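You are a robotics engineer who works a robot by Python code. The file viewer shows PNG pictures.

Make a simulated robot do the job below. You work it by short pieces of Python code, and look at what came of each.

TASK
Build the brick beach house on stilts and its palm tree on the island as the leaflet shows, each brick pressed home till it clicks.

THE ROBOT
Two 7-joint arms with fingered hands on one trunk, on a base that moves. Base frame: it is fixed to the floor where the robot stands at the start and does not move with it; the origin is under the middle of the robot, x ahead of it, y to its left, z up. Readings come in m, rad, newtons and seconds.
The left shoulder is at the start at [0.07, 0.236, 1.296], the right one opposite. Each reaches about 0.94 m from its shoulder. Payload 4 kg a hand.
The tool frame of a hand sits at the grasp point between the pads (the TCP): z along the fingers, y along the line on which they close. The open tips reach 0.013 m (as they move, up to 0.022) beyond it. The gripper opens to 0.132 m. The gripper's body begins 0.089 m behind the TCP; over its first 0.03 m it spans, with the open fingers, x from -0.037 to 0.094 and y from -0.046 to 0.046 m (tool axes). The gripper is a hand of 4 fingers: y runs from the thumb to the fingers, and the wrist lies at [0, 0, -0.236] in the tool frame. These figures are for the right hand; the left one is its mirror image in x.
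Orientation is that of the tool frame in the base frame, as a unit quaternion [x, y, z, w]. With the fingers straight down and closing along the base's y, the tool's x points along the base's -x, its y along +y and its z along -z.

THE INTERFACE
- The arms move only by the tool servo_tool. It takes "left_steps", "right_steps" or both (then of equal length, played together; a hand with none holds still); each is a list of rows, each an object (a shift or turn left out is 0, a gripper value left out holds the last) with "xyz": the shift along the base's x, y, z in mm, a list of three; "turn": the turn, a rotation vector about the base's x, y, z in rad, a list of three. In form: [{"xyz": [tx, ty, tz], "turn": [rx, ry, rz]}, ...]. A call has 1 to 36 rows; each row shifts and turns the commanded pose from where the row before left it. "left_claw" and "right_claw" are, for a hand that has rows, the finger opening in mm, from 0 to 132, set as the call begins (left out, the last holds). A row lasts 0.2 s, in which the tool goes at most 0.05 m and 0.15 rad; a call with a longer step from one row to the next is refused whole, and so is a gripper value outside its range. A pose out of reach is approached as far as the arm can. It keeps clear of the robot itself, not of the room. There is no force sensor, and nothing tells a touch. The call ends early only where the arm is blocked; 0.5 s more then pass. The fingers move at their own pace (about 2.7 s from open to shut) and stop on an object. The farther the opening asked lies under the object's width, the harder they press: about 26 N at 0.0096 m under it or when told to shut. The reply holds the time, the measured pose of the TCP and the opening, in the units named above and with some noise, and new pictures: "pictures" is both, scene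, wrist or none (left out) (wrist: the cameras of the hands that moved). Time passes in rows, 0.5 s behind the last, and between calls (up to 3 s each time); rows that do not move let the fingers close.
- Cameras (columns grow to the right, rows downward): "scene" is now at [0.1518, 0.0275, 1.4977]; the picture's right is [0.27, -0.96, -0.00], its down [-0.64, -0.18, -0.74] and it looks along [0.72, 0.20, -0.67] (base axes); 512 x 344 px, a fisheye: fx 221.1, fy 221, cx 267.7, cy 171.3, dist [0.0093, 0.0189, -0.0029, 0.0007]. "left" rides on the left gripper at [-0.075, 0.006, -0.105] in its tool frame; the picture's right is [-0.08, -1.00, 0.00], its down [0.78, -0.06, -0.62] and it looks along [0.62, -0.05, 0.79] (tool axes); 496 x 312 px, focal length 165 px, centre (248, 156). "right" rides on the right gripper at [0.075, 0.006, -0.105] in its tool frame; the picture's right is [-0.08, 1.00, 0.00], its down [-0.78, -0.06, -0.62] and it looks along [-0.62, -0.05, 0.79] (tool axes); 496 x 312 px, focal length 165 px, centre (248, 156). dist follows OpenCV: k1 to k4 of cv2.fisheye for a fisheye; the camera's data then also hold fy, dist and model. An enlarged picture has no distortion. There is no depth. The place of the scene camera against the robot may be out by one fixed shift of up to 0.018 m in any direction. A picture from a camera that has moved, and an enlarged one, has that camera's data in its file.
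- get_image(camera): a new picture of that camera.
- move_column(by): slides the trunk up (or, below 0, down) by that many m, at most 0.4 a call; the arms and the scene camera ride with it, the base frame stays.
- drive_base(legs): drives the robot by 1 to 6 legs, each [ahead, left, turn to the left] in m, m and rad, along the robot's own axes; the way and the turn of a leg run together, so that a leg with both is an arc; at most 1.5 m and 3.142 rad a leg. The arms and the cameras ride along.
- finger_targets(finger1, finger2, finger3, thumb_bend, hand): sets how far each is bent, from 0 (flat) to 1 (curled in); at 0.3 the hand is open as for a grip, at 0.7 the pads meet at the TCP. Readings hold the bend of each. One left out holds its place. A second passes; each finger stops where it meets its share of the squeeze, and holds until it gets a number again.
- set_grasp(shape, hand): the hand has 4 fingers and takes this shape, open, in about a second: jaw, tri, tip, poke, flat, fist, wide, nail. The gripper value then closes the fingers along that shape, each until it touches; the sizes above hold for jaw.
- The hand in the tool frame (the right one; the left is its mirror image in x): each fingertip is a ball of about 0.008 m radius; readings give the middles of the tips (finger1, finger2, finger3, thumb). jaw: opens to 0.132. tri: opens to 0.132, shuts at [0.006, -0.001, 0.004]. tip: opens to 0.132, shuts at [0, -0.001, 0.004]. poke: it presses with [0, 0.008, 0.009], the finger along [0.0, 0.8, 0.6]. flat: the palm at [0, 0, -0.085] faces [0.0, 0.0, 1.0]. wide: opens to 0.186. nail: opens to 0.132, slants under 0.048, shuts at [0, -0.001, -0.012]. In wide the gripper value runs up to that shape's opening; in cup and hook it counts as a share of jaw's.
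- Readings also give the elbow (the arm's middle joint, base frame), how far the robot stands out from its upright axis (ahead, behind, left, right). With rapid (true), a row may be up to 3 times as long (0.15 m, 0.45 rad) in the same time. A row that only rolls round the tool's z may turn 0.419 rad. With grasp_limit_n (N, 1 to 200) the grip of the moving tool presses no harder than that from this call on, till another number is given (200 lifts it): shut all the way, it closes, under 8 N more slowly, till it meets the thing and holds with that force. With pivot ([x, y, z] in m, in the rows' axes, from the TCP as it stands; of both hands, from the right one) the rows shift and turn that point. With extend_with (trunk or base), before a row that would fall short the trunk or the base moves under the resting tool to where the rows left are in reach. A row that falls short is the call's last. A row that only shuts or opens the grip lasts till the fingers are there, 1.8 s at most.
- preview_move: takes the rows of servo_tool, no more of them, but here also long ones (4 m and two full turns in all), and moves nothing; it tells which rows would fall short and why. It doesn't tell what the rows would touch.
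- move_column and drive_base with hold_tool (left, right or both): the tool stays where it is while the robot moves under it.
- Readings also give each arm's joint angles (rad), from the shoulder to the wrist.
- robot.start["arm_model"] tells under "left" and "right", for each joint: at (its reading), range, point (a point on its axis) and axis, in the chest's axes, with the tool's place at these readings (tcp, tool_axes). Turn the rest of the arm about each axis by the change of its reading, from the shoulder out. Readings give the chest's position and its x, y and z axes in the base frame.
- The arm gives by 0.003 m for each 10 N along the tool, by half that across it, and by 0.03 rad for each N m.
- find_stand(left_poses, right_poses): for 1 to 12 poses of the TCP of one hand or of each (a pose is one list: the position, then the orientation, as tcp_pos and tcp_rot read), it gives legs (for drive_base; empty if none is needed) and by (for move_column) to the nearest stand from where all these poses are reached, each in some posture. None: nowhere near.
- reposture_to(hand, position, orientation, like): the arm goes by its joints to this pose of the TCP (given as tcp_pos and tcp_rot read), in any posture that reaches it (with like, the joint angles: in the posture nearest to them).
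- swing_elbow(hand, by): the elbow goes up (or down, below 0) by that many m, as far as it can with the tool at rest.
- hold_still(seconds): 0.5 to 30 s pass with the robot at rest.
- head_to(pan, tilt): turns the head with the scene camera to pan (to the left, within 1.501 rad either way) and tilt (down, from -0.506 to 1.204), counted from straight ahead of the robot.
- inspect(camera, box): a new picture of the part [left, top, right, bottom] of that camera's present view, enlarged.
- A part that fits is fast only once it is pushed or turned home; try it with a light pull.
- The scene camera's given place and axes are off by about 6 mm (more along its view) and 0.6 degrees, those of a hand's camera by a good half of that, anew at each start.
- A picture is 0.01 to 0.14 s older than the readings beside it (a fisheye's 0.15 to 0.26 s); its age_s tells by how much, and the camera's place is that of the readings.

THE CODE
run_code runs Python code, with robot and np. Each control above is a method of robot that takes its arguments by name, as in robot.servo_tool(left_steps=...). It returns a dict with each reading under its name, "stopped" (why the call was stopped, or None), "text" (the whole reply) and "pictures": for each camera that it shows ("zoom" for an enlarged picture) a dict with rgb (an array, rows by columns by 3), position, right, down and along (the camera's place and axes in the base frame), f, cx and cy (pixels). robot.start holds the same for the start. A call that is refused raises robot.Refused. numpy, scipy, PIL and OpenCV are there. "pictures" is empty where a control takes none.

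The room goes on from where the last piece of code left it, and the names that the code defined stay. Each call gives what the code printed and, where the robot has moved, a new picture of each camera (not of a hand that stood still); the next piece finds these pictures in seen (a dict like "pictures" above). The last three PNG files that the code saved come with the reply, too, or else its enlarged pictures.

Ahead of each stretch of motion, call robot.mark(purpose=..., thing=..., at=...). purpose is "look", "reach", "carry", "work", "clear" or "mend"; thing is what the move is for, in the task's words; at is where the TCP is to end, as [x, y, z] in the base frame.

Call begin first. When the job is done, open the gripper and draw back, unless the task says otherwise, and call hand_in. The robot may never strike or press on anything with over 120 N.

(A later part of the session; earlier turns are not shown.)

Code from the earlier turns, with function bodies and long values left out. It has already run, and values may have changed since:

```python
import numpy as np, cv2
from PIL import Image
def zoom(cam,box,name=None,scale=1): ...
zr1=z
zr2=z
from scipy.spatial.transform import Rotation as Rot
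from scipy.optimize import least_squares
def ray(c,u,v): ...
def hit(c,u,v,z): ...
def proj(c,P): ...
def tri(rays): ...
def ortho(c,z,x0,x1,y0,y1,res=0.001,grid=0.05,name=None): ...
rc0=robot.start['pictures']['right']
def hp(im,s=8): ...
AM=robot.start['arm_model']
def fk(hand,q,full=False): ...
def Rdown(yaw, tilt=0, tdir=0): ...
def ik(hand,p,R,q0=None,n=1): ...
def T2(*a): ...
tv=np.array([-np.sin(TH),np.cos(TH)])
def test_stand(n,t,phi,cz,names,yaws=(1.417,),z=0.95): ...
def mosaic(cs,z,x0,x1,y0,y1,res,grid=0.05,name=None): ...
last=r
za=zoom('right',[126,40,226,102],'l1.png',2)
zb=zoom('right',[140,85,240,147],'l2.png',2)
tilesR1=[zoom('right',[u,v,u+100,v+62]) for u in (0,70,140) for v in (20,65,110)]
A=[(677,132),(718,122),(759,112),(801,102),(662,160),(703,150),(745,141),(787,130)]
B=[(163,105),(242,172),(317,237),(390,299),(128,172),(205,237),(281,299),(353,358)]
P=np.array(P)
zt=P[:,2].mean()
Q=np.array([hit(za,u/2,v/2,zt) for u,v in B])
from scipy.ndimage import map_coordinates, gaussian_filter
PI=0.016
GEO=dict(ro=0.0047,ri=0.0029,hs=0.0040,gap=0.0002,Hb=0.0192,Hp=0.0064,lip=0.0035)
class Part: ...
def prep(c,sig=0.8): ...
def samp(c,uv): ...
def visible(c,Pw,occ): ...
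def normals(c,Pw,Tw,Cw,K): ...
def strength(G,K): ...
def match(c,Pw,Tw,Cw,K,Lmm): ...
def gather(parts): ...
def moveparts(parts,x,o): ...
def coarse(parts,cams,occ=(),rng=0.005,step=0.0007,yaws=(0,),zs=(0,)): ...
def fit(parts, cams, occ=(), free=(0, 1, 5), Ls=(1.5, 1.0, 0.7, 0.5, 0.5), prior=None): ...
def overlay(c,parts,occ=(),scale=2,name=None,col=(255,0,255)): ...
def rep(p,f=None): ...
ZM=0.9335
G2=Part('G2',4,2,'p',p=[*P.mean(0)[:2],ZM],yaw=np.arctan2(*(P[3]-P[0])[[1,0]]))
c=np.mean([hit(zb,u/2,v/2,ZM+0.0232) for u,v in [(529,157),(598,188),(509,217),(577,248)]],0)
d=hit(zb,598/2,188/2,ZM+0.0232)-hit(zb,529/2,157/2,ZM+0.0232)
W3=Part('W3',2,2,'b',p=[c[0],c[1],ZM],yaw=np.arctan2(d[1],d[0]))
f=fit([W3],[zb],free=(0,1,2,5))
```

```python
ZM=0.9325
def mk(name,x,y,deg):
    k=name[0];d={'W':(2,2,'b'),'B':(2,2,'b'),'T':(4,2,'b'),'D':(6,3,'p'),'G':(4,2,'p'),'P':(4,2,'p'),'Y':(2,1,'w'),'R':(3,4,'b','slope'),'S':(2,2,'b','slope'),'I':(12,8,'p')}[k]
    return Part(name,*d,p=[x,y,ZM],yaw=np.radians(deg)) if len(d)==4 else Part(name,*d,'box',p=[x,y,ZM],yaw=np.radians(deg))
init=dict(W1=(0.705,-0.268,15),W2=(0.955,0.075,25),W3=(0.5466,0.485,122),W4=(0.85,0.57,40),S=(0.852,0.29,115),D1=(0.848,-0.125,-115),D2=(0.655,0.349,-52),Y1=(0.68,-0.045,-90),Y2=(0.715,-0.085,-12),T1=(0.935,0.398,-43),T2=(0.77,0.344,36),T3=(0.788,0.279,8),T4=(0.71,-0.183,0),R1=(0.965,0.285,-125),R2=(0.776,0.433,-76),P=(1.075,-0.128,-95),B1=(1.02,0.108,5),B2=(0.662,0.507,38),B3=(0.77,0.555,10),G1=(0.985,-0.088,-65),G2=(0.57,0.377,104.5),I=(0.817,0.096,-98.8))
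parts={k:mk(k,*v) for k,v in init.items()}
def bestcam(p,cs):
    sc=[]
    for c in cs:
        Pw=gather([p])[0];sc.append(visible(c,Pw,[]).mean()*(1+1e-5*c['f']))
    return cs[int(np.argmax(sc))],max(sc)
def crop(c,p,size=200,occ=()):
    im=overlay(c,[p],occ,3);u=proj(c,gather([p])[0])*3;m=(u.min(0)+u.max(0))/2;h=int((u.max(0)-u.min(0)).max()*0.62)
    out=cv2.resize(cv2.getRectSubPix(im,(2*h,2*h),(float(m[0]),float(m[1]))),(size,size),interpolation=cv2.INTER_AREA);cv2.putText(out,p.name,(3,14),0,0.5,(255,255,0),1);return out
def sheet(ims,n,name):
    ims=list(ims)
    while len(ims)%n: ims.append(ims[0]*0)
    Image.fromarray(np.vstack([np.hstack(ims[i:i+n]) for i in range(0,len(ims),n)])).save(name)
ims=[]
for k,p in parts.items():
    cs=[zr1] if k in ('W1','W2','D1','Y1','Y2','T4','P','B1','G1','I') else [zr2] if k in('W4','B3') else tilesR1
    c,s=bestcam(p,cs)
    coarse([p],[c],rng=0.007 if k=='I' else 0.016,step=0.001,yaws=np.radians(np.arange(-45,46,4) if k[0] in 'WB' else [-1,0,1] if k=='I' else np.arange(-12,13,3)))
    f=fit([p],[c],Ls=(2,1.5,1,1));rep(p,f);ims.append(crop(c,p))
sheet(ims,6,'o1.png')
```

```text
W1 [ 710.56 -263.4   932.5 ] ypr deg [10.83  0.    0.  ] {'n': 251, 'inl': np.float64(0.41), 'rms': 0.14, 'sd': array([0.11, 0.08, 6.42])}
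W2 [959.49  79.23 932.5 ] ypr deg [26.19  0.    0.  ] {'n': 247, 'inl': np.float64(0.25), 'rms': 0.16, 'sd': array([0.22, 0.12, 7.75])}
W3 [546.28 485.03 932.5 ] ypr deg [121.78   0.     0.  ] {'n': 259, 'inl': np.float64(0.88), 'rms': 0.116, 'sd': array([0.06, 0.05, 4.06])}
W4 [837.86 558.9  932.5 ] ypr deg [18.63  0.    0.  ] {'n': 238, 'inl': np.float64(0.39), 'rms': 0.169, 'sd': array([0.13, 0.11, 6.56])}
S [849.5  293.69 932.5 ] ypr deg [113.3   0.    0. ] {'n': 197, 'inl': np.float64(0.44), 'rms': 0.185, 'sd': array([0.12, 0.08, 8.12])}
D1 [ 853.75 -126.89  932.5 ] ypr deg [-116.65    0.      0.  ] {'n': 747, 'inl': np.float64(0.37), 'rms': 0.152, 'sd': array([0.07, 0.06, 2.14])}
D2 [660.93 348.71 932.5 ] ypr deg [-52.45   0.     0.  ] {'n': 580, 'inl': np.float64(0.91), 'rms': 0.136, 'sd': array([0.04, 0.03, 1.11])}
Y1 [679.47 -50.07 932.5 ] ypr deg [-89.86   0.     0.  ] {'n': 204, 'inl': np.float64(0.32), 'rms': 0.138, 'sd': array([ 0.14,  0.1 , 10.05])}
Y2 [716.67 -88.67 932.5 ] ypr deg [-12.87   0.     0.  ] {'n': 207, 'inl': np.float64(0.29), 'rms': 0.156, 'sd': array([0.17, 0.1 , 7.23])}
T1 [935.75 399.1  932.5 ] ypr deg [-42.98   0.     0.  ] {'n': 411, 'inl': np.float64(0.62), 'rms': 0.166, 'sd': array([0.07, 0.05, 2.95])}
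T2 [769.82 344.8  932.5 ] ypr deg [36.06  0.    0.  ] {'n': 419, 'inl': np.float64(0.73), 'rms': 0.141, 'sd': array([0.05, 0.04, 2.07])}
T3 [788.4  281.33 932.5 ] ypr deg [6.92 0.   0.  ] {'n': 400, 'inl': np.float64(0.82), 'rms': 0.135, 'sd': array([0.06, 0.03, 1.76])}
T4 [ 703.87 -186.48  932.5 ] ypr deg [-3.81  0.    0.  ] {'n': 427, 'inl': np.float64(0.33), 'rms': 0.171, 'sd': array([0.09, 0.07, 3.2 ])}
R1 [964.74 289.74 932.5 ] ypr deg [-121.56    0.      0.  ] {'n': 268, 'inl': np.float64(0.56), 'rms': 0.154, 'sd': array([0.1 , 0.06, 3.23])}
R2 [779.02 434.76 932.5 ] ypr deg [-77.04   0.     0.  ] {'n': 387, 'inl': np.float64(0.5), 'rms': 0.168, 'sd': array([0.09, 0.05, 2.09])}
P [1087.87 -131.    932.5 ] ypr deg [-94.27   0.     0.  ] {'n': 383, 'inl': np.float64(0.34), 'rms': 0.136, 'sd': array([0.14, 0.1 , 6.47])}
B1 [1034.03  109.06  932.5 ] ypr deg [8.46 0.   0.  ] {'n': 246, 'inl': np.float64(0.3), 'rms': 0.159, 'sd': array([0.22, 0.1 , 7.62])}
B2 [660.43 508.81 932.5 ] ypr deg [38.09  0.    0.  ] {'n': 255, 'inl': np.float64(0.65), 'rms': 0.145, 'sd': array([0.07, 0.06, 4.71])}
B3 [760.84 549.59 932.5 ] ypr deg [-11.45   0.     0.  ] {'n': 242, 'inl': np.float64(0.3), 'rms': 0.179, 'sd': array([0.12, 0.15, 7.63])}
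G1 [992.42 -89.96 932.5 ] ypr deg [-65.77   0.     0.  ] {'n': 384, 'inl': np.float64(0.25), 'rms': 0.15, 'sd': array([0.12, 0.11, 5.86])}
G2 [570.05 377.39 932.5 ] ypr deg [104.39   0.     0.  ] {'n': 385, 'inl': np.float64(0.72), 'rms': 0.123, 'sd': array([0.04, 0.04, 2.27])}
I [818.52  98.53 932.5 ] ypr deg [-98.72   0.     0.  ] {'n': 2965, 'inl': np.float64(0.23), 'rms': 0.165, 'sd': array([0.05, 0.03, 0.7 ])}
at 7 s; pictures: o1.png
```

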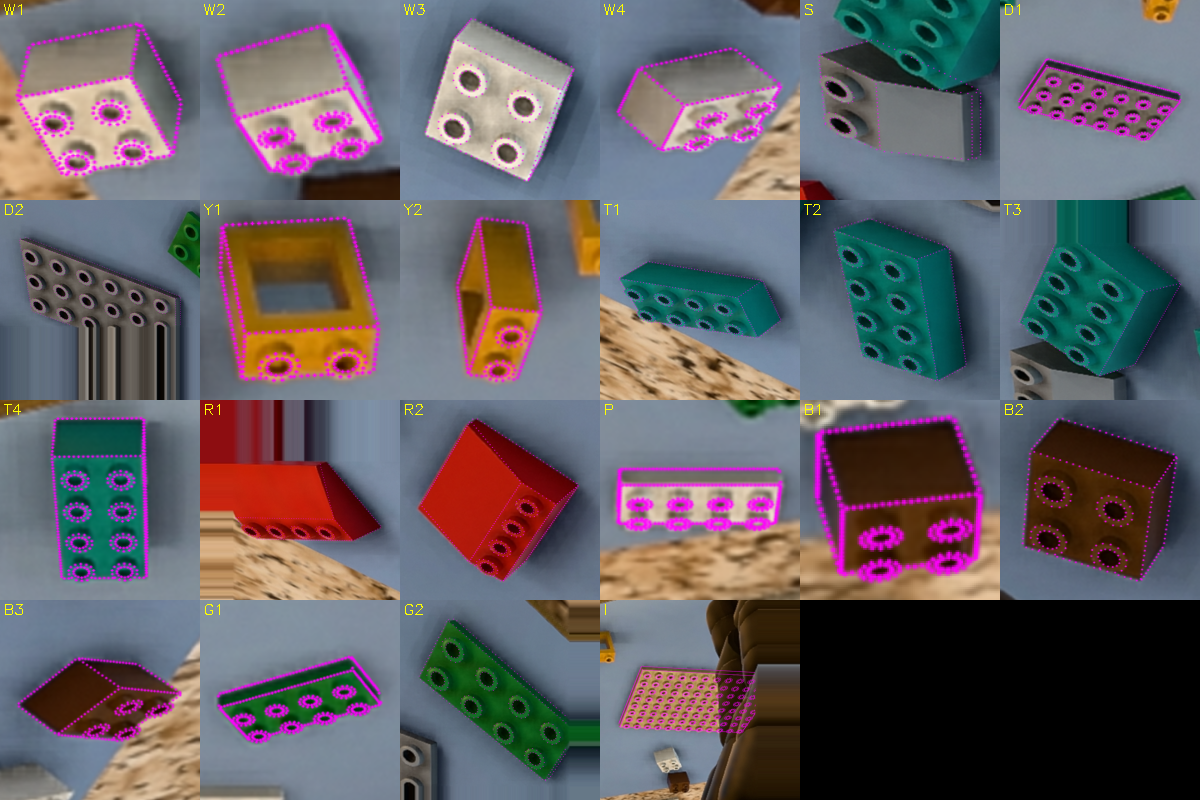

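```python
from scipy.spatial.transform import Slerp
class St: pass
S_=St();S_.p=np.array(last['right_tcp_pos']);S_.R=Rot.from_quat(last['right_tcp_rot']);S_.last=last;S_.log=[]
CAMP=np.array([0.075,0.006,-0.105])
def upd(r,quiet=False):
    S_.last=r;S_.log.append((r['clock'],S_.p.copy(),S_.R,np.array(r['right_tcp_pos']),Rot.from_quat(r['right_tcp_rot']),r['right_joint angles']))
    if not quiet:
        print('t',r['clock'],'tcp',np.round(np.array(r['right_tcp_pos'])*1e3,1),'-cmd',np.round((np.array(r['right_tcp_pos'])-S_.p)*1e3,1),'rot',np.round((Rot.from_quat(r['right_tcp_rot'])*S_.R.inv()).as_rotvec()*1e3,0),'w',r['right_grip_width'],'q',np.round(r['right_joint angles'],2),'STOP '+str(r['stopped']) if r['stopped'] else '')
def path(way,R1=None,rad=0.04,v=0.04,wv=0.135,span=(0,1),n=None,ramp=(2,3)):
    pts=[S_.p.copy()]+[np.array(w,float) for w in way];R0=S_.R;R1=R0 if R1 is None else R1
    rv=R1 if isinstance(R1,np.ndarray) else (R1*R0.inv()).as_rotvec()
    D=[pts[0]]
    for i in range(1,len(pts)-1):
        a,b,c=pts[i-1:i+2];la,lc=np.linalg.norm(a-b),np.linalg.norm(c-b)
        if la<1e-6 or lc<1e-6: D.append(b);continue
        A=b+(a-b)/la*min(rad,la*(0.8 if i==1 else 0.5));C=b+(c-b)/lc*min(rad,lc*(0.8 if i==len(pts)-2 else 0.5))
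        D+=[(1-t)**2*A+2*t*(1-t)*b+t*t*C for t in np.linspace(0,1,12)]
    D.append(pts[-1]);D=np.array(D);s=np.r_[0,np.cumsum(np.linalg.norm(np.diff(D,axis=0),axis=1)+1e-9)];s/=s[-1]
    u=np.linspace(0,1,600);P=np.c_[[np.interp(u,s,D[:,k]) for k in range(3)]].T;a=np.clip((u-span[0])/(span[1]-span[0]),0,1)
    cost=np.r_[0,np.cumsum(np.maximum(np.linalg.norm(np.diff(P,axis=0),axis=1)/v,np.diff(a)*np.linalg.norm(rv)/wv)+1e-9)]
    for N in range(n or 1,200):
        k=np.arange(N);w=np.minimum(1,np.minimum((k+1)/(ramp[0]+1),(N-k)/(ramp[1]+1)))
        if w.sum()>=cost[-1]: break
    uu=np.interp(np.r_[0,np.cumsum(w)]/w.sum()*cost[-1],cost,u)
    Q=np.c_[[np.interp(uu,u,P[:,k]) for k in range(3)]].T;aa=np.interp(uu,u,a)
    return [dict(xyz=[round(float(x),3) for x in d*1e3],turn=[round(float(x),6) for x in rv*da]) for d,da in zip(np.diff(Q,axis=0),np.diff(aa))]
def play(rows,claw=None,quiet=False,**kw):
    for i in range(0,len(rows),36):
        rs=rows[i:i+36];a=dict(right_steps=rs,**kw)
        if claw is not None: a['right_claw']=float(claw)
        r=robot.servo_tool(**a)
        for w in rs: S_.p=S_.p+np.array(w.get('xyz',[0,0,0]))*1e-3;S_.R=Rot.from_rotvec(w.get('turn',[0,0,0]))*S_.R
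        upd(r,quiet)
        if r['stopped']: print(r['text']);raise RuntimeError('stopped')
    return r
def go(way,R1=None,claw=None,check=True,hold=0,kw={},**k):
    rows=path(way,R1,**k)
    if check and len(rows)>3:
        t=robot.preview_move(right_steps=rows[:36])['text']
        if not t.startswith('every row is in reach'): print(t);raise RuntimeError('reach')
    return play(rows+[dict(xyz=[0,0,0])]*hold,claw,**kw)
def mark(purpose,thing,at): robot.mark(purpose=purpose,thing=thing,at=[round(float(x),4) for x in at])
UP=np.array([0,0,1.0])
g=parts['W3'].p+UP*0.013
mark('reach','white stilt brick',g)
r=robot.set_grasp(shape='tip',hand='right');upd(r);print(r['right_fingertips'],r['right_bend'])
r=go([g+UP*0.10,g+UP*0.05],Rdown(np.radians(31.8)),claw=58,span=(0,0.85))
print(r['right_fingertips'],r['right_bend'],r['right_elbow'],r['chest position'])
```

```text
t 8.2 tcp [ 412.7  490.5 1213.5] -cmd [ 0.8  1.6 -0.2] rot [0. 0. 0.] w 0.1318 q [ 2.4   0.63 -1.74  2.18 -1.46  0.73  1.54] 
[[0.022, 0.1004, -0.0098], [0.0003, 0.0741, 0.0049], [-0.0224, 0.1, -0.0105], [-0.0002, -0.0756, 0.0037]] [0.04, 0.3, 0.04, 0.25]
t 11.3 tcp [546.9 483.2 995.9] -cmd [ 0.6 -1.8  0.4] rot [ 0. -0.  2.] w 0.058 q [ 2.13  0.87 -2.25  2.17 -1.18  0.16  1.78] 
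[[0.0227, 0.1025, -0.0124], [0.0003, 0.0364, 0.0058], [-0.023, 0.1028, -0.0129], [-0.0001, -0.0388, 0.0036]] [0.0, 0.53, 0.0, 0.52] [0.6789, 0.253, 1.4104] [0.1196, 0.2073, 1.297]
at 11 s; pictures: scene, right
```

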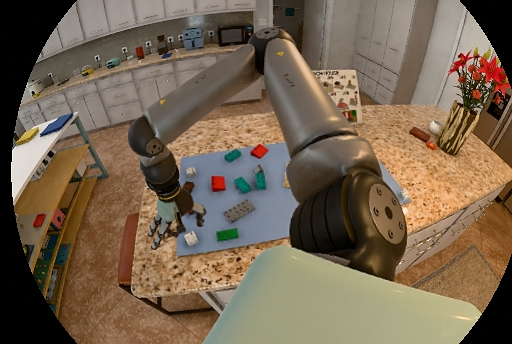

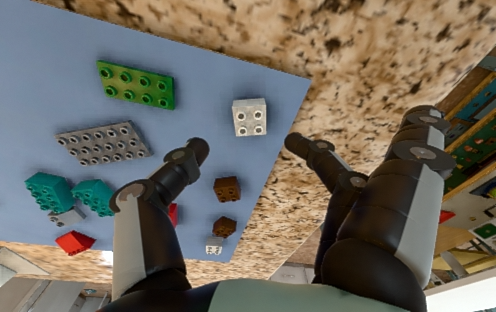

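```python
CAL=np.zeros(6)   # camera mount correction in camera axes (right, down, along): shift, turn
def correct(c,cal=None,d=None):
    cal=CAL if cal is None else cal
    if 'raw' not in c: c['raw']=(np.array(c['position']),np.c_[c['right'],c['down'],c['along']])
    p,M=c['raw'];M=Rot.from_matrix(M).as_matrix();p=p+M@cal[:3];M=M@Rot.from_rotvec(cal[3:6]).as_matrix()
    if d is not None: p=p+d[:3];M=Rot.from_rotvec(d[3:]).as_matrix()@M
    c['position']=p;c['right'],c['down'],c['along']=M.T;return c
def view():
    c=robot.get_image(camera='right')['pictures']['right'];return correct(c)
def boxfor(c,P,m=0.006):
    u=proj(c,P);mm=m*c['f']/np.median((P-c['position'])@c['along']);a=u.min(0)-mm;b=u.max(0)+mm
    a=np.maximum(a,0);b=np.minimum(b,[496,312]);w=max(b[0]-a[0],(b[1]-a[1])*496/312,83);h=w*312/496;m_=(a+b)/2
    x0=np.clip(m_[0]-w/2,0,max(0,496-w));y0=np.clip(m_[1]-h/2,0,max(0,312-h))
    return [int(x0),int(y0),min(496,int(x0+w+1)),min(312,int(y0+h+1))]
def shot(ps,c=None,m=0.006):
    c=c or view();z=zoom('right',boxfor(c,gather(ps)[0],m));return correct(z)
VIEWS=[]
c=view();zs_={}
for k in ('W3','G2','D2','B2','B3','W4','T2'):
    p=parts[k].copy();z=shot([p],c);zs_[k]=z
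    coarse([p],[z],rng=0.008,step=0.001);f=fit([p],[z],free=(0,1,2,5));rep(p,f);print('   shift',np.round((p.p-parts[k].p)*1e3,1),z['f'])
    if k=='W3': overlay(z,[p],name='l1.png');pW=p
    if k=='G2': overlay(z,[p],name='l2.png');pG=p
    if k=='D2': pD=p
print(c['position'],np.array(S_.last['right_tcp_pos'])+Rot.from_quat(S_.last['right_tcp_rot']).apply(CAMP))
```

```text
W3 [546.28 485.22 932.03] ypr deg [121.95   0.     0.  ] {'n': 229, 'inl': np.float64(0.98), 'rms': 0.09, 'sd': array([0.21, 0.12, 0.46, 4.71])}
   shift [-0.   0.2 -0.5] 969.2
G2 [570.49 376.88 931.79] ypr deg [104.38   0.     0.  ] {'n': 408, 'inl': np.float64(0.84), 'rms': 0.131, 'sd': array([0.19, 0.16, 0.36, 2.47])}
   shift [ 0.4 -0.5 -0.7] 790.3
D2 [660.46 348.76 933.74] ypr deg [-52.41   0.     0.  ] {'n': 768, 'inl': np.float64(0.9), 'rms': 0.127, 'sd': array([0.21, 0.13, 0.2 , 1.2 ])}
   shift [-0.5  0.   1.2] 733.9
B2 [662.3  509.64 931.51] ypr deg [38.27  0.    0.  ] {'n': 249, 'inl': np.float64(0.9), 'rms': 0.12, 'sd': array([0.61, 0.22, 0.52, 5.08])}
   shift [ 1.9  0.8 -1. ] 951.3
B3 [762.77 546.02 932.15] ypr deg [-10.41   0.     0.  ] {'n': 239, 'inl': np.float64(0.83), 'rms': 0.143, 'sd': array([1.14, 0.38, 0.63, 7.31])}
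   shift [ 1.9 -3.6 -0.4] 969.2
W4 [836.03 553.45 934.52] ypr deg [18.78  0.    0.  ] {'n': 246, 'inl': np.float64(0.93), 'rms': 0.119, 'sd': array([1.26, 0.38, 0.52, 4.99])}
   shift [-1.8 -5.4  2. ] 969.2
T2 [768.41 345.08 934.69] ypr deg [35.85  0.    0.  ] {'n': 402, 'inl': np.float64(0.69), 'rms': 0.147, 'sd': array([0.94, 0.37, 0.49, 3.79])}
   shift [-1.4  0.3  2.2] 969.2
[0.4808 0.4492 1.1014] [0.4801 0.4486 1.1009]
at 11 s; pictures: l1.png, l2.png
```

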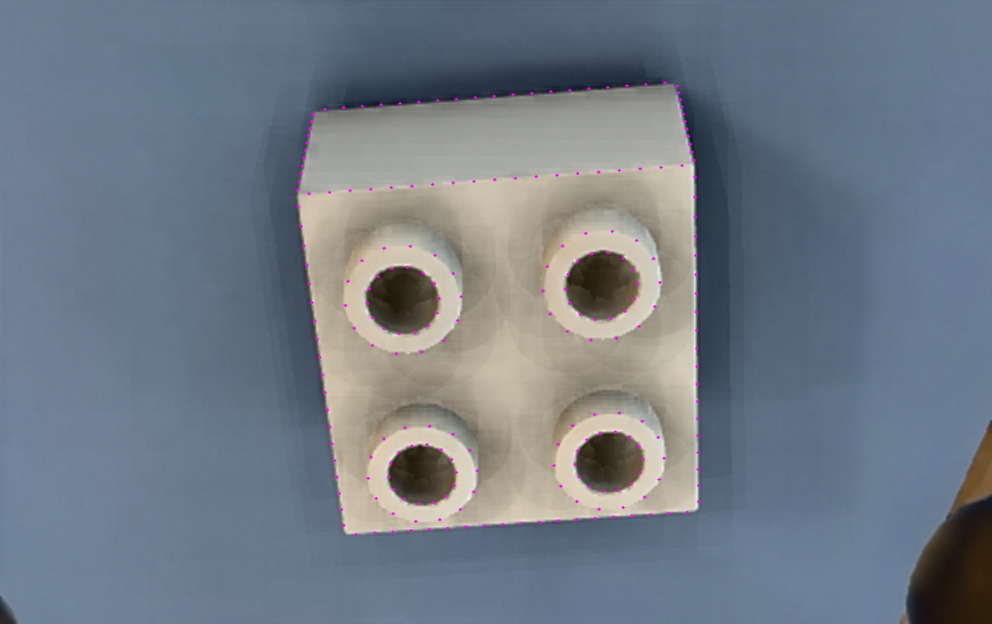

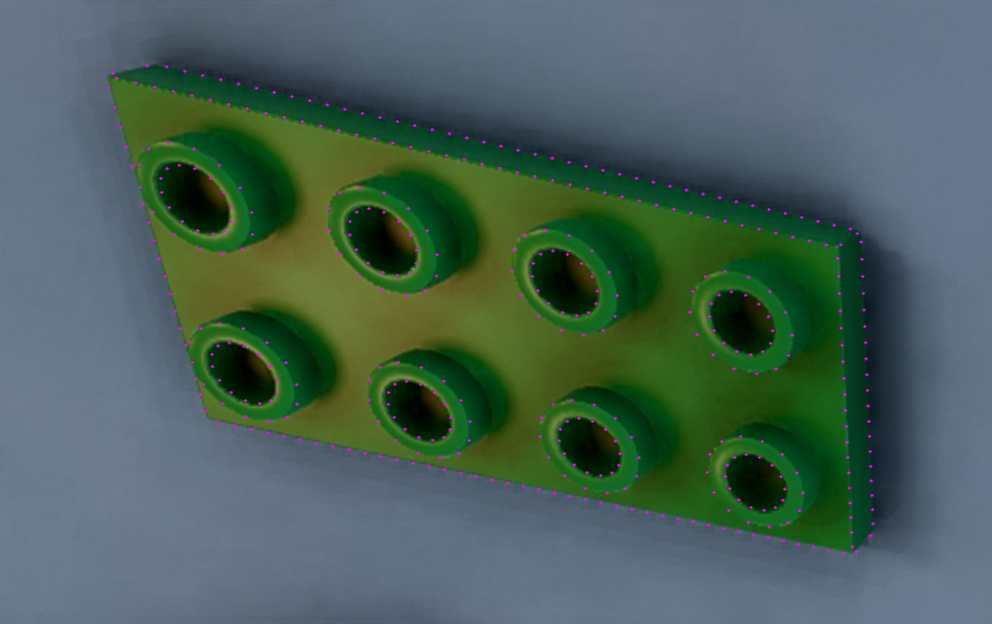

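```python
def geofit(items,keys):
    for it in range(3):
        D=[]
        for p,z in items:
            Pw,Tw,Cw,K=gather([p]);v=np.where(visible(z,Pw,[p]))[0];q,n,w,mm=match(z,Pw[v],Tw[v],Cw[v],K[v],0.6);D.append((p,z,v,q,n,w,mm,len(Pw)))
        g0=dict(GEO)
        def res(x):
            for k,a in zip(keys,x): GEO[k]=g0[k]+a*1e-3
            out=[]
            for i,(p,z,v,q,n,w,mm,N) in enumerate(D):
                y=x[len(keys)+6*i:][:6]*1e-3;c=p.copy();moveparts([c],y,p.p);Pw=gather([c])[0]
                if len(Pw)!=N: Pw=np.resize(Pw,(N,3))
                out.append(np.sqrt(w)*((proj(z,Pw[v])-q)*n).sum(1)*mm*1e3)
            return np.concatenate(out)
        s=least_squares(res,np.zeros(len(keys)+6*len(D)),loss='cauchy',f_scale=0.15,diff_step=None,max_nfev=10);res(s.x)
        for i,d in enumerate(D): moveparts([d[0]],s.x[len(keys)+6*i:][:6]*1e-3,d[0].p.copy())
        print({k:round(GEO[k]*1e3,2) for k in keys})
    for p,z in items: rep(p)
g_save=dict(GEO)
geofit([(pW,zs_['W3']),(pG,zs_['G2']),(pD,zs_['D2'])],['ro','ri','hs','gap','Hb','Hp'])
overlay(zs_['D2'],[pD],name='l1.png');
```

```text
{'ro': np.float64(4.64), 'ri': np.float64(2.88), 'hs': np.float64(4.18), 'gap': np.float64(0.5), 'Hb': np.float64(19.19), 'Hp': np.float64(6.16)}
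{'ro': np.float64(4.64), 'ri': np.float64(2.88), 'hs': np.float64(4.18), 'gap': np.float64(0.5), 'Hb': np.float64(19.19), 'Hp': np.float64(6.16)}
{'ro': np.float64(4.64), 'ri': np.float64(2.88), 'hs': np.float64(4.18), 'gap': np.float64(0.5), 'Hb': np.float64(19.19), 'Hp': np.float64(6.16)}
W3 [545.88 485.01 932.83] ypr deg [121.95   0.    -0.01]
G2 [570.03 377.2  932.66] ypr deg [104.38   0.01  -0.  ]
D2 [660.27 348.86 933.97] ypr deg [-52.41  -0.03   0.02]
at 11 s; pictures: l1.png
```

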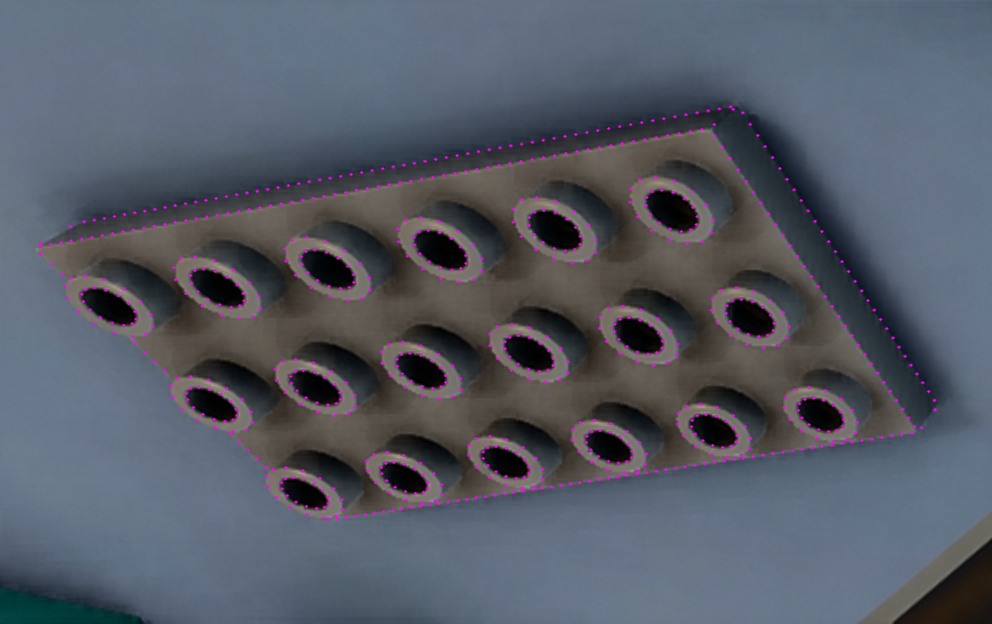

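```python
GEO.update(ro=0.00465,ri=0.00288,hs=0.0042,gap=0.00045,Hb=0.0192,Hp=0.0064)
al=np.array([-0.075,-0.006,0.096]);al/=np.linalg.norm(al);ri=np.array([-0.006,0.075,0]);ri/=np.linalg.norm(ri);MC=np.c_[ri,np.cross(al,ri),al]
for rr,cc in ((robot.start,rc0),(last,za),(S_.last,c)):
    M=cc['raw'][1] if 'raw' in cc else np.c_[cc['right'],cc['down'],cc['along']]
    print((Rot.from_quat(rr['right_tcp_rot']).inv()*Rot.from_matrix(M)*Rot.from_matrix(MC).inv()).as_rotvec())
def tool(c):
    p,M=c['raw'];R=Rot.from_matrix(M@MC.T);return p-R.apply(CAMP),R
def slot(name,part,u,v,z,deg):
    # u,v: middle of the part in studs from the plate's front left corner; z above the plate's underside
    I=parts['I'];q=part.copy();q.name=name;q.p=I.w(np.array([(u-6)*PI,(v-4)*PI,z]));q.R=I.R*Rot.from_euler('z',np.radians(deg));return q
def handyaw(R): m=R.as_matrix();return np.arctan2(m[1,1],m[0,1])-np.pi/2
def wrap(a,per=2*np.pi): return (a+per/2)%per-per/2
VIEWS.append(dict(tag='hoverW3',shots=zs_))
p=parts['W3'];p.p=pW.p.copy();p.R=Rot.from_euler('z',pW.yaw);f=fit([p],[zs_['W3']],free=(0,1,2,5));rep(p,f)
ZM=0.9328
tp,tR=tool(zs_['W3']);Rg=Rdown(p.yaw-np.pi/2);g=p.p+UP*0.019+Rg.apply([0,0.001,0])
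print('tool',tp,'goal',g)
mark('reach','white stilt brick',g)
gc=S_.p+(g-tp);Rc=Rg*tR.inv()*S_.R
r=go([gc+UP*0.02,gc],Rc,claw=46,v=0.016,span=(0,0.6))
r=play([dict(xyz=[0,0,0])],claw=20);print(r['right_fingertips'],r['right_bend'])
c=view();z=shot([p],c,0.016);q=p.copy();coarse([q],[z],rng=0.003);f=fit([q],[z],free=range(6));rep(q,f);overlay(z,[q],name='l1.png')
tp,tR=tool(z);print('in hand',tR.inv().apply(q.p-tp)*1e3,np.degrees((tR.inv()*q.R).as_euler('ZYX')))
```

```text
[ 0.0017 -0.0035 -0.0021]
[ 0.0016  0.0002 -0.0026]
[ 0.0023 -0.0019 -0.0018]
W3 [545.76 484.94 933.05] ypr deg [121.97   0.     0.  ] {'n': 229, 'inl': np.float64(0.98), 'rms': 0.092, 'sd': array([0.2 , 0.12, 0.45, 4.61])}
tool [0.5479 0.4838 0.9966] goal [0.5452 0.4858 0.952 ]
t 13.0 tcp [543.1 487.  951.7] -cmd [-0.6 -0.   0.7] rot [-2. -5.  4.] w 0.0471 q [ 1.99  0.86 -2.22  2.13 -1.16  0.06  1.76] 
t 14.5 tcp [543.  486.9 951.7] -cmd [-0.7 -0.1  0.7] rot [-1. -3.  4.] w 0.0288 q [ 1.99  0.86 -2.22  2.13 -1.16  0.06  1.76] 
[[0.0219, 0.0905, -0.002], [-0.0008, 0.0203, 0.0035], [-0.0223, 0.0908, -0.0017], [-0.0005, -0.0221, 0.0031]] [0.13, 0.63, 0.13, 0.61]
W3 [543.41 486.36 933.26] ypr deg [121.74  -1.49   0.04] {'n': 222, 'inl': np.float64(0.9), 'rms': 0.087, 'sd': array([0.31, 0.21, 0.36, 8.83, 8.71, 6.31])}
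in hand [ 0.1565 -0.2174 19.0483] [  90.3415    1.5627 -179.9552]
at 14 s; pictures: scene, right, l1.png
```

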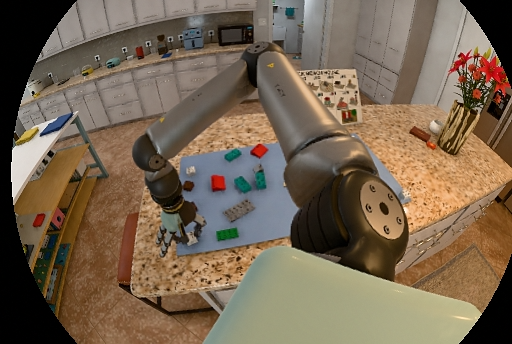

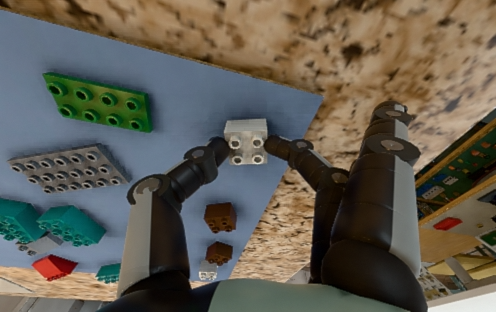

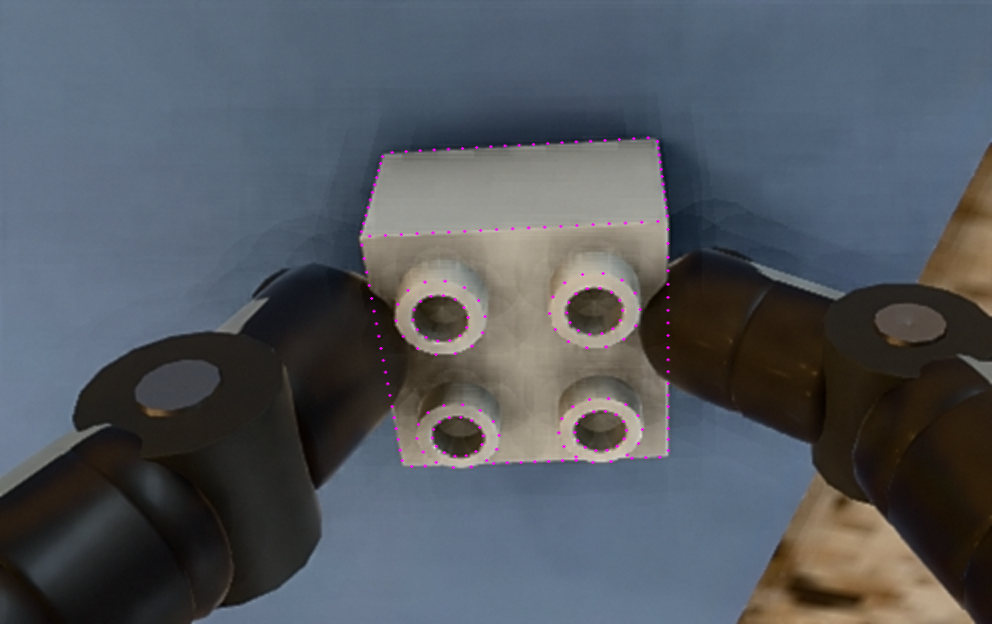

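```python
def toolhit(c,u,v,x):
    tp,tR=tool(c);o,d=ray(c,u,v);o=tR.inv().apply(o-tp);d=tR.inv().apply(d);return (o+d*(x-o[0])/d[0])*1e3
zf=correct(zoom('right',[110,90,440,297],'l1.png',2.4))
for x in (0.010,0.012):
    print('thumb',toolhit(z,178/2,385/2,x),toolhit(z,76/2,412/2,x),toolhit(z,276/2,358/2,x),'finger',toolhit(z,910/2,322/2,x),toolhit(z,824/2,318/2,x))
held0=q.copy()
```

```text
thumb [ 10.     -33.3607 -15.3251] [ 10.     -42.385  -18.6012] [ 10.     -24.3869 -11.8748] finger [ 10.      36.9177 -12.8032] [ 10.      29.1277 -11.1967]
thumb [ 12.     -32.1496 -18.0843] [ 12.     -40.8962 -21.2597] [ 12.     -23.4519 -14.7402] finger [ 12.      35.9664 -15.64  ] [ 12.      28.4161 -14.083 ]
at 14 s; pictures: l1.png
```

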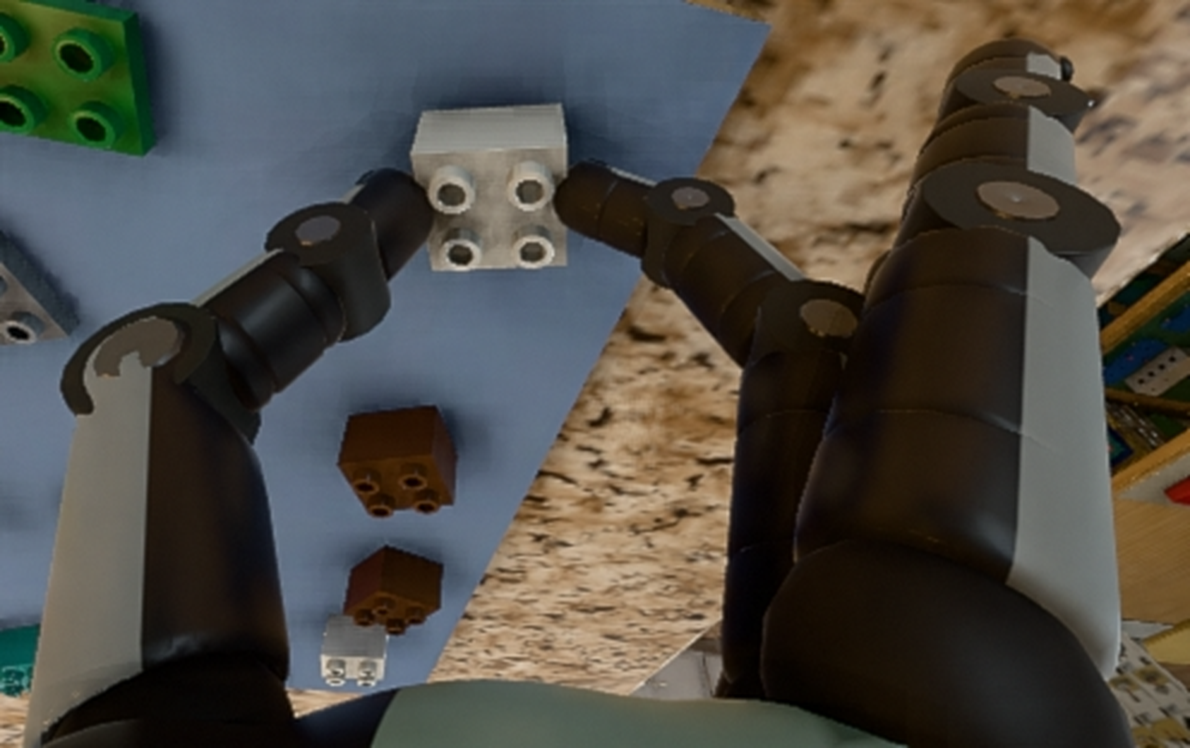

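```python
s=2.4
print('thumb k1',toolhit(zf,318/s,230/s,0.010),'k2',toolhit(zf,135/s,345/s,0.012))
print('f2 k1',toolhit(zf,688/s,197/s,0.009),'k2',toolhit(zf,828/s,317/s,0.010))
print('f1 k1',toolhit(zf,1022/s,87/s,0.032),'k2',toolhit(zf,1015/s,199/s,0.033),toolhit(zf,1118/s,235/s,0.033))
c_h=correct(dict(zs_['W3']));c_h.update(f=165,cx=248,cy=156)
print('open58 thumb',toolhit(c_h,176,155,0.010),toolhit(c_h,128,196,0.012),'f2',toolhit(c_h,322,145,0.009),toolhit(c_h,357,181,0.010),'f1',toolhit(c_h,428,119,0.032),toolhit(c_h,422,152,0.033))
c_o=correct(dict(rc0))
print('open132 thumb',toolhit(c_o,141,158,0.010),toolhit(c_o,132,194,0.012),'f1',toolhit(c_o,372,112,0.032),toolhit(c_o,391,146,0.033))
```

```text
thumb k1 [ 10.     -33.2924 -15.5606] k2 [ 12.     -53.6989 -44.5979]
f2 k1 [  9.      36.9739 -11.2626] k2 [ 10.      48.3631 -44.7837]
f1 k1 [ 32.      81.1447 -21.1268] k2 [ 33.      60.7431 -49.8837] [ 33.      66.141  -57.0328]
open58 thumb [ 10.     -48.6559 -15.6579] [ 12.     -60.564  -51.2398] f2 [  9.      50.3467 -13.6487] [ 10.      55.5733 -47.6737] f1 [ 32.      92.0323 -29.344 ] [ 33.      67.9843 -55.4613]
open132 thumb [ 10.     -73.2299 -16.5036] [ 12.     -59.2439 -50.1039] f1 [ 32.      72.409  -17.0157] [ 33.      60.1486 -50.5928]
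at 14 s; pictures: none, as the robot has not moved
```

```python
def handpts(w,outer=None):
    # spheres (tool frame, m) for a tip pinch with opening w (m)
    ty=np.array([20.5,36.5,74]);t=w*500+7.5;I=lambda a:np.interp(t,ty,a)
    f2=[(0,t,I([3.5,5.8,5]),8),(0,I([37,50,72.4]),I([-11,-13.6,-17]),9),(0,I([48,55.5,60]),I([-45,-47.7,-50.6]),10),(0,30,-95,11)]
    th=[(0,-t-2,3.5,8.5),(0,I([-33,-48.7,-73]),-16,9.5),(0,I([-54,-60,-59]),I([-45,-51,-50]),12),(0,-25,-95,14)]
    o=np.interp(w,[0.029,0.055],[1,0]) if outer is None else outer
    A=np.array([(102.5,-12.5,8),(92,-29,9),(68,-55,10),(30,-95,11)]);B=np.array([(90.5,-2,8),(81,-21,9),(61,-50,10),(30,-95,11)]);C=A+(B-A)*o
    ch={'f2':f2,'th':th,'f1':[(22.5,*a) for a in C],'f3':[(-22.5,*a) for a in C],'palm':[(-20,0,-110,25),(75,0,-110,22)]}
    out={}
    for k,v in ch.items():
        v=np.array(v,float);out[k]=np.vstack([np.linspace(v[i],v[i+1],8) for i in range(len(v)-1)])*1e-3
    return out
def sdist(p,Pw):
    P=p.R.inv().apply(Pw-p.p);N,D=p.planes();d=P@N.T-D
    body=np.where(d.max(1)<0,d.max(1),np.maximum(d.max(1),np.linalg.norm(np.maximum(np.c_[np.abs(P[:,0])-p.nx*PI/2,np.abs(P[:,1])-p.ny*PI/2,np.abs(P[:,2]-p.H/2)-p.H/2],0),axis=1)))
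    rr=np.linalg.norm(P[:,None,:2]-p.studs()[None],axis=2).min(1)-GEO['ro'];zz=np.abs(P[:,2]-p.H-GEO['hs']/2)-GEO['hs']/2
    return np.minimum(body,np.hypot(np.maximum(rr,0),np.maximum(zz,0)))
def clearance(p,R,w,skip=(),lim=0.006,outer=None):
    out={}
    for k,s in handpts(w,outer).items():
        Pw=R.apply(s[:,:3])+p
        for n_,o in parts.items():
            if n_ in skip or np.linalg.norm(o.p-p)>0.3: continue
            d=(sdist(o,Pw)-s[:,3]).min()
            if d<lim: out[k+'/'+n_]=round(float(d)*1e3,1)
    return out
def inhand(q,c): tp,tR=tool(c);return tR.inv().apply(q.p-tp),tR.inv()*q.R
def handfor(target,ih):
    R=target.R*ih[1].inv();return target.p-R.apply(ih[0]),R
def nearest_sym(t,ih,yaw,per):
    best=None
    for k in range(int(round(360/per))):
        c=t.copy();c.R=t.R*Rot.from_euler('z',np.radians(per*k));d=abs(wrap(handyaw(handfor(c,ih)[1])-yaw))
        if best is None or d<best[0]: best=(d,c)
    return best[1]
parts['I'].p[2]=ZM
YB=parts['I'].yaw+np.pi
ih=inhand(held0,z);ih=(ih[0],Rot.from_euler('ZYX',[np.radians(90.3),0,np.pi]))
tg=nearest_sym(slot('W3',parts['W3'],2,6,GEO['Hp'],0),ih,YB,90)
hp_,hR=handfor(tg,ih);print(hp_,np.degrees(handyaw(hR)),clearance(hp_,hR,0.029,['W3']),clearance(hp_,hR,0.044,['W3']))
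mark('carry','white stilt brick',hp_)
r=go([S_.p+UP*0.06,hp_+UP*0.06,hp_+UP*0.016],hR,span=(0.1,0.85),hold=1)
print(r['right_fingertips'],r['right_elbow'])
```

```text
[0.8597 0.1571 0.9582] 81.57763761546653 {'f2/I': 3.7, 'th/I': 3.3} {'f2/I': 3.3, 'th/I': 4.3}
right hand would fall short: row 7, 8, 9, 10, 11, 12, 13, 14 (row 7: joint 3, 5 at its end (1 is at the shoulder); short by 0.017 m and 0.035 rad; another posture of the arm reaches the last pose; with extend_with the robot looks for a place from which the rows are in reach)
right fingertips at the last pose, as now bent (base frame): [[0.767, 0.148, 0.977], [0.84, 0.161, 0.971], [0.774, 0.194, 0.977], [0.882, 0.154, 0.972]]
Traceback (most recent call last):
  File "code25", line 43, in <module>
    r=go([S_.p+UP*0.06,hp_+UP*0.06,hp_+UP*0.016],hR,span=(0.1,0.85),hold=1)
  File "code19", line 41, in go
    if not t.startswith('every row is in reach'): print(t);raise RuntimeError('reach')
                                                           ^^^^^^^^^^^^^^^^^^^^^^^^^^^
RuntimeError: reach
at 14 s; pictures: scene
```

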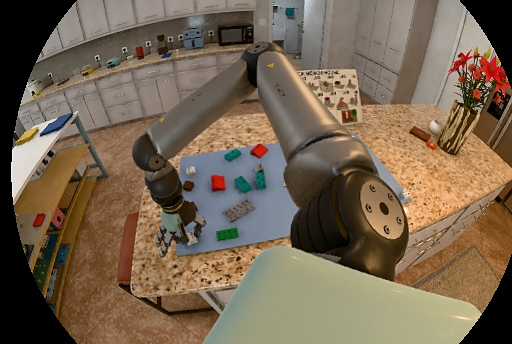

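```python
_m=AM['right'];_ax=np.array(_m['axis']);_ax/=np.linalg.norm(_ax,axis=1)[:,None];_pt=np.array(_m['point']);_at=np.array(_m['at']);LO,HI=np.array(_m['range']).T
def rotm(a,t):
    K=np.array([[0,-a[2],a[1]],[a[2],0,-a[0]],[-a[1],a[0],0]]);return np.eye(3)+np.sin(t)*K+(1-np.cos(t))*K@K
def fkJ(q):
    R=np.eye(3);p=np.zeros(3);A=[];C=[]
    for i in range(7):
        A.append(R@_ax[i]);C.append(R@_pt[i]+p);Ri=rotm(_ax[i],q[i]-_at[i]);p=R@(_pt[i]-Ri@_pt[i])+p;R=R@Ri
    T=R@np.array(_m['tcp'])+p;A=np.array(A);C=np.array(C)
    return T,R@np.array(_m['tool_axes']).T,np.vstack([np.cross(A,T-C).T,A.T*0.3]),C
def margin(q): return np.minimum(q-LO,HI-q).min()
def ik2(p,R,q,it=80,null=True):
    q=np.array(q,float);Rm=R.as_matrix()
    for k in range(it):
        T,Rt,J,C=fkJ(q);e=np.r_[p-T,0.3*Rot.from_matrix(Rm@Rt.T).as_rotvec()]
        Ji=J.T@np.linalg.inv(J@J.T+1e-4*np.eye(6));dq=Ji@e
        if null and k<it-10:
            g=np.exp(-(q-LO)/0.12)-np.exp(-(HI-q)/0.12);n=np.linalg.svd(J)[2][-1];dq=dq+n*np.clip(0.5*(n@g)/(np.abs(g).max()+0.05),-0.05,0.05)
        q=np.clip(q+dq*min(1,0.3/np.abs(dq).max()),LO,HI)
    T,Rt,J,C=fkJ(q);return q,np.linalg.norm(np.r_[p-T,0.3*Rot.from_matrix(Rm@Rt.T).as_rotvec()]),C
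def tochest(p,R,b=None,h=None,cz=None):
    L=S_.last;b=np.array(L['chest position'][:2]) if b is None else b;h=L['robot x, y, heading'][2] if h is None else h;cz=L['chest position'][2] if cz is None else cz
    Rb=Rot.from_euler('z',h).inv();return Rb.apply(np.array(p)-np.r_[b,cz]),Rb*R
def fams(p,R,n=24,**k):
    pc,Rc=tochest(p,R,**k);out={}
    for i in range(n):
        q,e,C=ik2(pc,Rc,LO+(HI-LO)*np.random.rand(7))
        if e<1e-3:
            key=('hi' if q[1]>1.57 else 'lo',int(np.round(q[2]/1.5)),'w+' if q[5]>-0.8 else 'w-')
            mg=margin(np.r_[q[:6],0])
            if key not in out or mg>out[key][0]: out[key]=(mg,q,C[3])
    return out
for k in ('I','W3','W4','W2','W1','T1'):
    print(k)
    for key,(mg,q,el) in fams(parts[k].p+UP*0.03,Rdown(YB)).items(): print('  ',key,round(mg,2),np.round(q,2),np.round(el,2))
```

```text
I
   ('hi', -1, 'w+') 0.46 [ 0.49  2.11 -1.18  1.82 -0.87  0.32 -0.37] [ 0.   -0.55  0.14]
   ('lo', 1, 'w+') 0.68 [2.23 0.59 1.88 1.83 0.76 0.35 0.35] [ 0.29 -0.46  0.16]
W3
   ('lo', -1, 'w+') 0.3 [ 2.02  0.85 -2.22  2.13 -1.17  0.09  0.89] [ 0.3  -0.48  0.09]
   ('hi', 0, 'w+') 0.17 [-0.96  2.4   0.68  2.14 -0.97  0.15  0.94] [ 0.3  -0.46  0.14]
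W4
   ('lo', 0, 'w-') 0.02 [ 0.78  0.31  0.27  1.15  0.05 -1.98 -2.33] [ 0.32 -0.35 -0.21]
   ('lo', 1, 'w+') 0.33 [1.79 0.16 2.23 0.91 1.12 0.59 1.7 ] [ 0.4  -0.32  0.05]
   ('lo', -2, 'w+') 0.23 [ 1.78  0.67 -2.28  0.84 -1.23  0.5  -0.1 ] [ 0.35 -0.43  0.04]
W2
   ('hi', -1, 'w+') 0.6 [-0.25  1.97 -0.75  1.16 -0.7   0.71 -0.49] [ 0.12 -0.56  0.11]
   ('lo', 1, 'w+') 0.56 [2.18 0.91 2.01 1.14 0.78 0.69 0.57] [ 0.23 -0.53  0.1 ]
   ('hi', 0, 'w+') 0.63 [-0.2   1.93 -0.72  1.14 -0.81  0.68 -0.56] [ 0.11 -0.57  0.1 ]
W1
   ('lo', 1, 'w+') 0.19 [2.67 1.37 0.82 1.32 1.28 0.26 0.03] [ 0.07 -0.58  0.05]
   ('hi', -2, 'w+') 0.29 [ 0.5   2.26 -2.27  1.5   0.09  0.66 -0.68] [-0.05 -0.52  0.17]
T1
   ('hi', 0, 'w+') 0.12 [-1.03  2.35  0.    1.09 -0.56  0.81  0.13] [ 0.29 -0.48  0.1 ]
   ('lo', -2, 'w+') 0.19 [ 1.82  0.97 -2.3   0.8  -1.28  0.46 -0.46] [ 0.28 -0.51  0.03]
   ('lo', 1, 'w+') 0.36 [1.83 0.47 2.21 0.92 1.07 0.63 1.36] [ 0.36 -0.42  0.06]
   ('lo', 0, 'w-') 0.03 [ 0.71  0.5   0.59  1.14 -0.16 -1.98 -2.48] [ 0.28 -0.42 -0.21]
at 14 s; pictures: none, as the robot has not moved
```

```python
def follow(q,p0,R0,p1,R1,n=10,**k):
    mg=9;sl=Slerp([0,1],Rot.concatenate([R0,R1]))
    for t in np.linspace(0,1,n+1):
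        pc,Rc=tochest(p0+(p1-p0)*t,sl(t),**k);q,e,C=ik2(pc,Rc,q,it=25);mg=min(mg,margin(np.r_[q[:6],0]))
    return q,e,mg
qhi=[0.49,2.11,-1.18,1.82,-0.87,0.32,-0.37];qlo=[2.23,0.59,1.88,1.83,0.76,0.35,0.35]
for k,p in parts.items():
    s=k.ljust(3)
    for q0 in (qhi,qlo):
        q,e,mg=follow(q0,parts['I'].p+UP*0.08,Rdown(YB),p.p+UP*0.02,Rdown(YB));s+='  | e%5.1f mg %.2f %s'%(e*1e3,mg,np.round(q,1))
    print(s)
```

```text
W1   | e  0.0 mg 0.11 [ 0.   1.9 -2.5  1.4  0.9  0.5 -0.2]  | e  0.0 mg 0.20 [2.6 1.4 0.9 1.3 1.3 0.2 0. ]
W2   | e  0.0 mg 0.38 [-0.3  1.9 -0.7  1.1 -0.7  0.7 -0.5]  | e  0.0 mg 0.54 [2.2 0.9 2.  1.1 0.8 0.7 0.6]
W3   | e  0.0 mg 0.16 [-1.   2.4  0.7  2.1 -0.9  0.1  0.9]  | e 43.7 mg 0.00 [ 2.2 -0.4  2.6  2.2  0.7  0.2  1.4]
W4   | e 21.0 mg 0.00 [-1.2  2.6  0.3  1.1 -0.7  0.8  0.3]  | e  0.0 mg 0.34 [1.8 0.2 2.2 0.9 1.1 0.6 1.7]
S    | e  0.0 mg 0.38 [-0.5  2.  -0.2  1.6 -0.9  0.4 -0.1]  | e  0.0 mg 0.48 [2.  0.3 2.1 1.6 0.9 0.4 0.9]
D1   | e  0.0 mg 0.37 [ 0.6  2.1 -1.7  1.4 -0.6  0.6 -0.8]  | e  0.0 mg 0.52 [2.4 1.1 1.5 1.3 0.9 0.5 0.2]
D2   | e  0.0 mg 0.31 [-0.5  2.   0.   2.2 -1.   0.1  0.5]  | e  0.0 mg 0.26 [ 2.1 -0.1  2.3  2.2  0.8  0.1  0.9]
Y1   | e  0.0 mg 0.12 [ 0.2  2.4 -1.8  2.1 -0.1  0.3 -0.5]  | e  0.0 mg 0.41 [ 2.3  0.8  1.5  2.1  0.9  0.2 -0.2]
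Y2   | e  0.0 mg 0.17 [ 0.1  2.3 -1.8  2.   0.   0.4 -0.4]  | e  0.0 mg 0.57 [ 2.4  0.9  1.5  1.9  0.9  0.2 -0.1]
T1   | e  0.0 mg 0.10 [-1.1  2.4 -0.   1.1 -0.5  0.8  0.2]  | e  0.0 mg 0.36 [1.8 0.5 2.2 0.9 1.1 0.6 1.4]
T2   | e  0.0 mg 0.38 [-0.5  2.1 -0.   1.9 -0.9  0.3  0.2]  | e  0.0 mg 0.44 [2.  0.1 2.1 1.9 0.9 0.3 1. ]
T3   | e  0.0 mg 0.38 [-0.2  2.  -0.4  1.9 -0.9  0.3  0.1]  | e  0.0 mg 0.49 [2.  0.2 2.1 1.9 0.9 0.3 0.8]
T4   | e  0.0 mg 0.16 [-0.4  2.  -2.   1.7  0.9  0.4 -0.2]  | e  0.0 mg 0.43 [ 2.5  1.2  1.2  1.7  1.   0.3 -0.1]
R1   | e  0.0 mg 0.24 [-0.9  2.2 -0.1  1.1 -0.6  0.8 -0.1]  | e  0.0 mg 0.39 [1.9 0.6 2.2 1.  1.  0.6 1.1]
R2   | e  0.0 mg 0.31 [-0.8  2.2  0.3  1.7 -0.9  0.4  0.3]  | e  0.0 mg 0.38 [ 1.9 -0.   2.2  1.6  1.   0.3  1.2]
P    | e174.1 mg 0.00 [-1.2  1.6 -0.   0.2 -0.1  1.3 -0.3]  | e214.8 mg 0.00 [ 1.6  1.5  2.6  0.2  0.2  1.4 -0.1]
B1   | e  0.0 mg 0.11 [-1.   2.  -0.4  0.7 -0.1  1.1 -0. ]  | e  0.0 mg 0.04 [2.  1.1 2.5 0.6 0.5 1.1 0.5]
B2   | e  0.0 mg 0.19 [-1.   2.4  0.5  1.8 -0.9  0.3  0.6]  | e  0.0 mg 0.11 [ 2.1 -0.3  2.4  1.8  0.8  0.3  1.4]
B3   | e  0.0 mg 0.07 [-1.1  2.5  0.5  1.4 -0.9  0.5  0.4]  | e  0.0 mg 0.31 [ 1.9 -0.1  2.2  1.3  1.   0.4  1.6]
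G1   | e  0.0 mg 0.38 [-0.4  1.8 -1.1  0.6 -0.3  1.1 -0.5]  | e  0.0 mg 0.46 [2.5 1.4 2.  0.5 0.6 1.1 0.3]
G2   | e  0.0 mg 0.13 [-0.7  2.1  0.4  2.4 -1.   0.   0.8]  | e  0.0 mg 0.07 [ 2.2 -0.3  2.5  2.4  0.7  0.   1.1]
I    | e  0.0 mg 0.38 [ 0.5  2.1 -1.2  1.8 -0.9  0.3 -0.4]  | e  0.0 mg 0.66 [2.2 0.6 1.9 1.8 0.8 0.3 0.4]
at 14 s; pictures: none, as the robot has not moved
```

```python
b0=np.array(S_.last['chest position'][:2]);h0=S_.last['robot x, y, heading'][2]
for dh,dt,cz in [(0,0,1.2),(0,0,1.24),(0.15,0,1.296),(0.25,0,1.296),(0.15,0,1.24),(0,0.08,1.296),(0,0.05,1.24)]:
    s=''
    for k in ('W4','W1','W2','D1','T1','T4','Y1','R1','B1','B2','B3','G1','G2','I'):
        q,e,mg=follow(qhi,parts['I'].p+UP*0.08,Rdown(YB),parts[k].p+UP*0.02,Rdown(YB),n=5,b=b0+tv*dt,h=h0+dh,cz=cz)
        s+=' %s:%s'%(k,'%.2f'%margin(np.r_[q[:6],0]) if e<5e-4 else '-%dmm'%(e*1e3))
    print(dh,dt,cz,s)
```

```text
0 0 1.2  W4:0.00 W1:0.03 W2:0.48 D1:0.31 T1:0.22 T4:-35mm Y1:-38mm R1:0.36 B1:0.41 B2:0.23 B3:0.12 G1:0.64 G2:0.08 I:0.33
0 0 1.24  W4:0.01 W1:0.19 W2:0.54 D1:0.36 T1:0.20 T4:0.06 Y1:-21mm R1:0.36 B1:0.32 B2:0.23 B3:0.12 G1:0.63 G2:0.09 I:0.39
0.15 0 1.296  W4:0.12 W1:0.12 W2:0.63 D1:0.41 T1:0.31 T4:0.15 Y1:0.37 R1:0.57 B1:0.48 B2:0.38 B3:0.24 G1:0.19 G2:-28mm I:0.34
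0.25 0 1.296  W4:0.25 W1:0.02 W2:0.58 D1:0.31 T1:0.55 T4:0.08 Y1:0.42 R1:0.64 B1:0.59 B2:0.50 B3:0.40 G1:-135mm G2:0.01 I:0.26
0.15 0 1.24  W4:0.22 W1:0.11 W2:0.53 D1:0.28 T1:0.43 T4:0.18 Y1:-7mm R1:0.52 B1:0.67 B2:0.38 B3:0.31 G1:0.54 G2:0.00 I:0.26
0 0.08 1.296  W4:0.10 W1:0.27 W2:0.70 D1:0.56 T1:0.20 T4:0.30 Y1:0.28 R1:0.32 B1:-121mm B2:0.36 B3:0.22 G1:-34mm G2:-13mm I:0.44
0 0.05 1.24  W4:0.12 W1:0.23 W2:0.57 D1:0.43 T1:0.28 T4:0.16 Y1:-21mm R1:0.43 B1:0.23 B2:0.32 B3:0.23 G1:-1mm G2:0.02 I:0.36
at 14 s; pictures: none, as the robot has not moved
```

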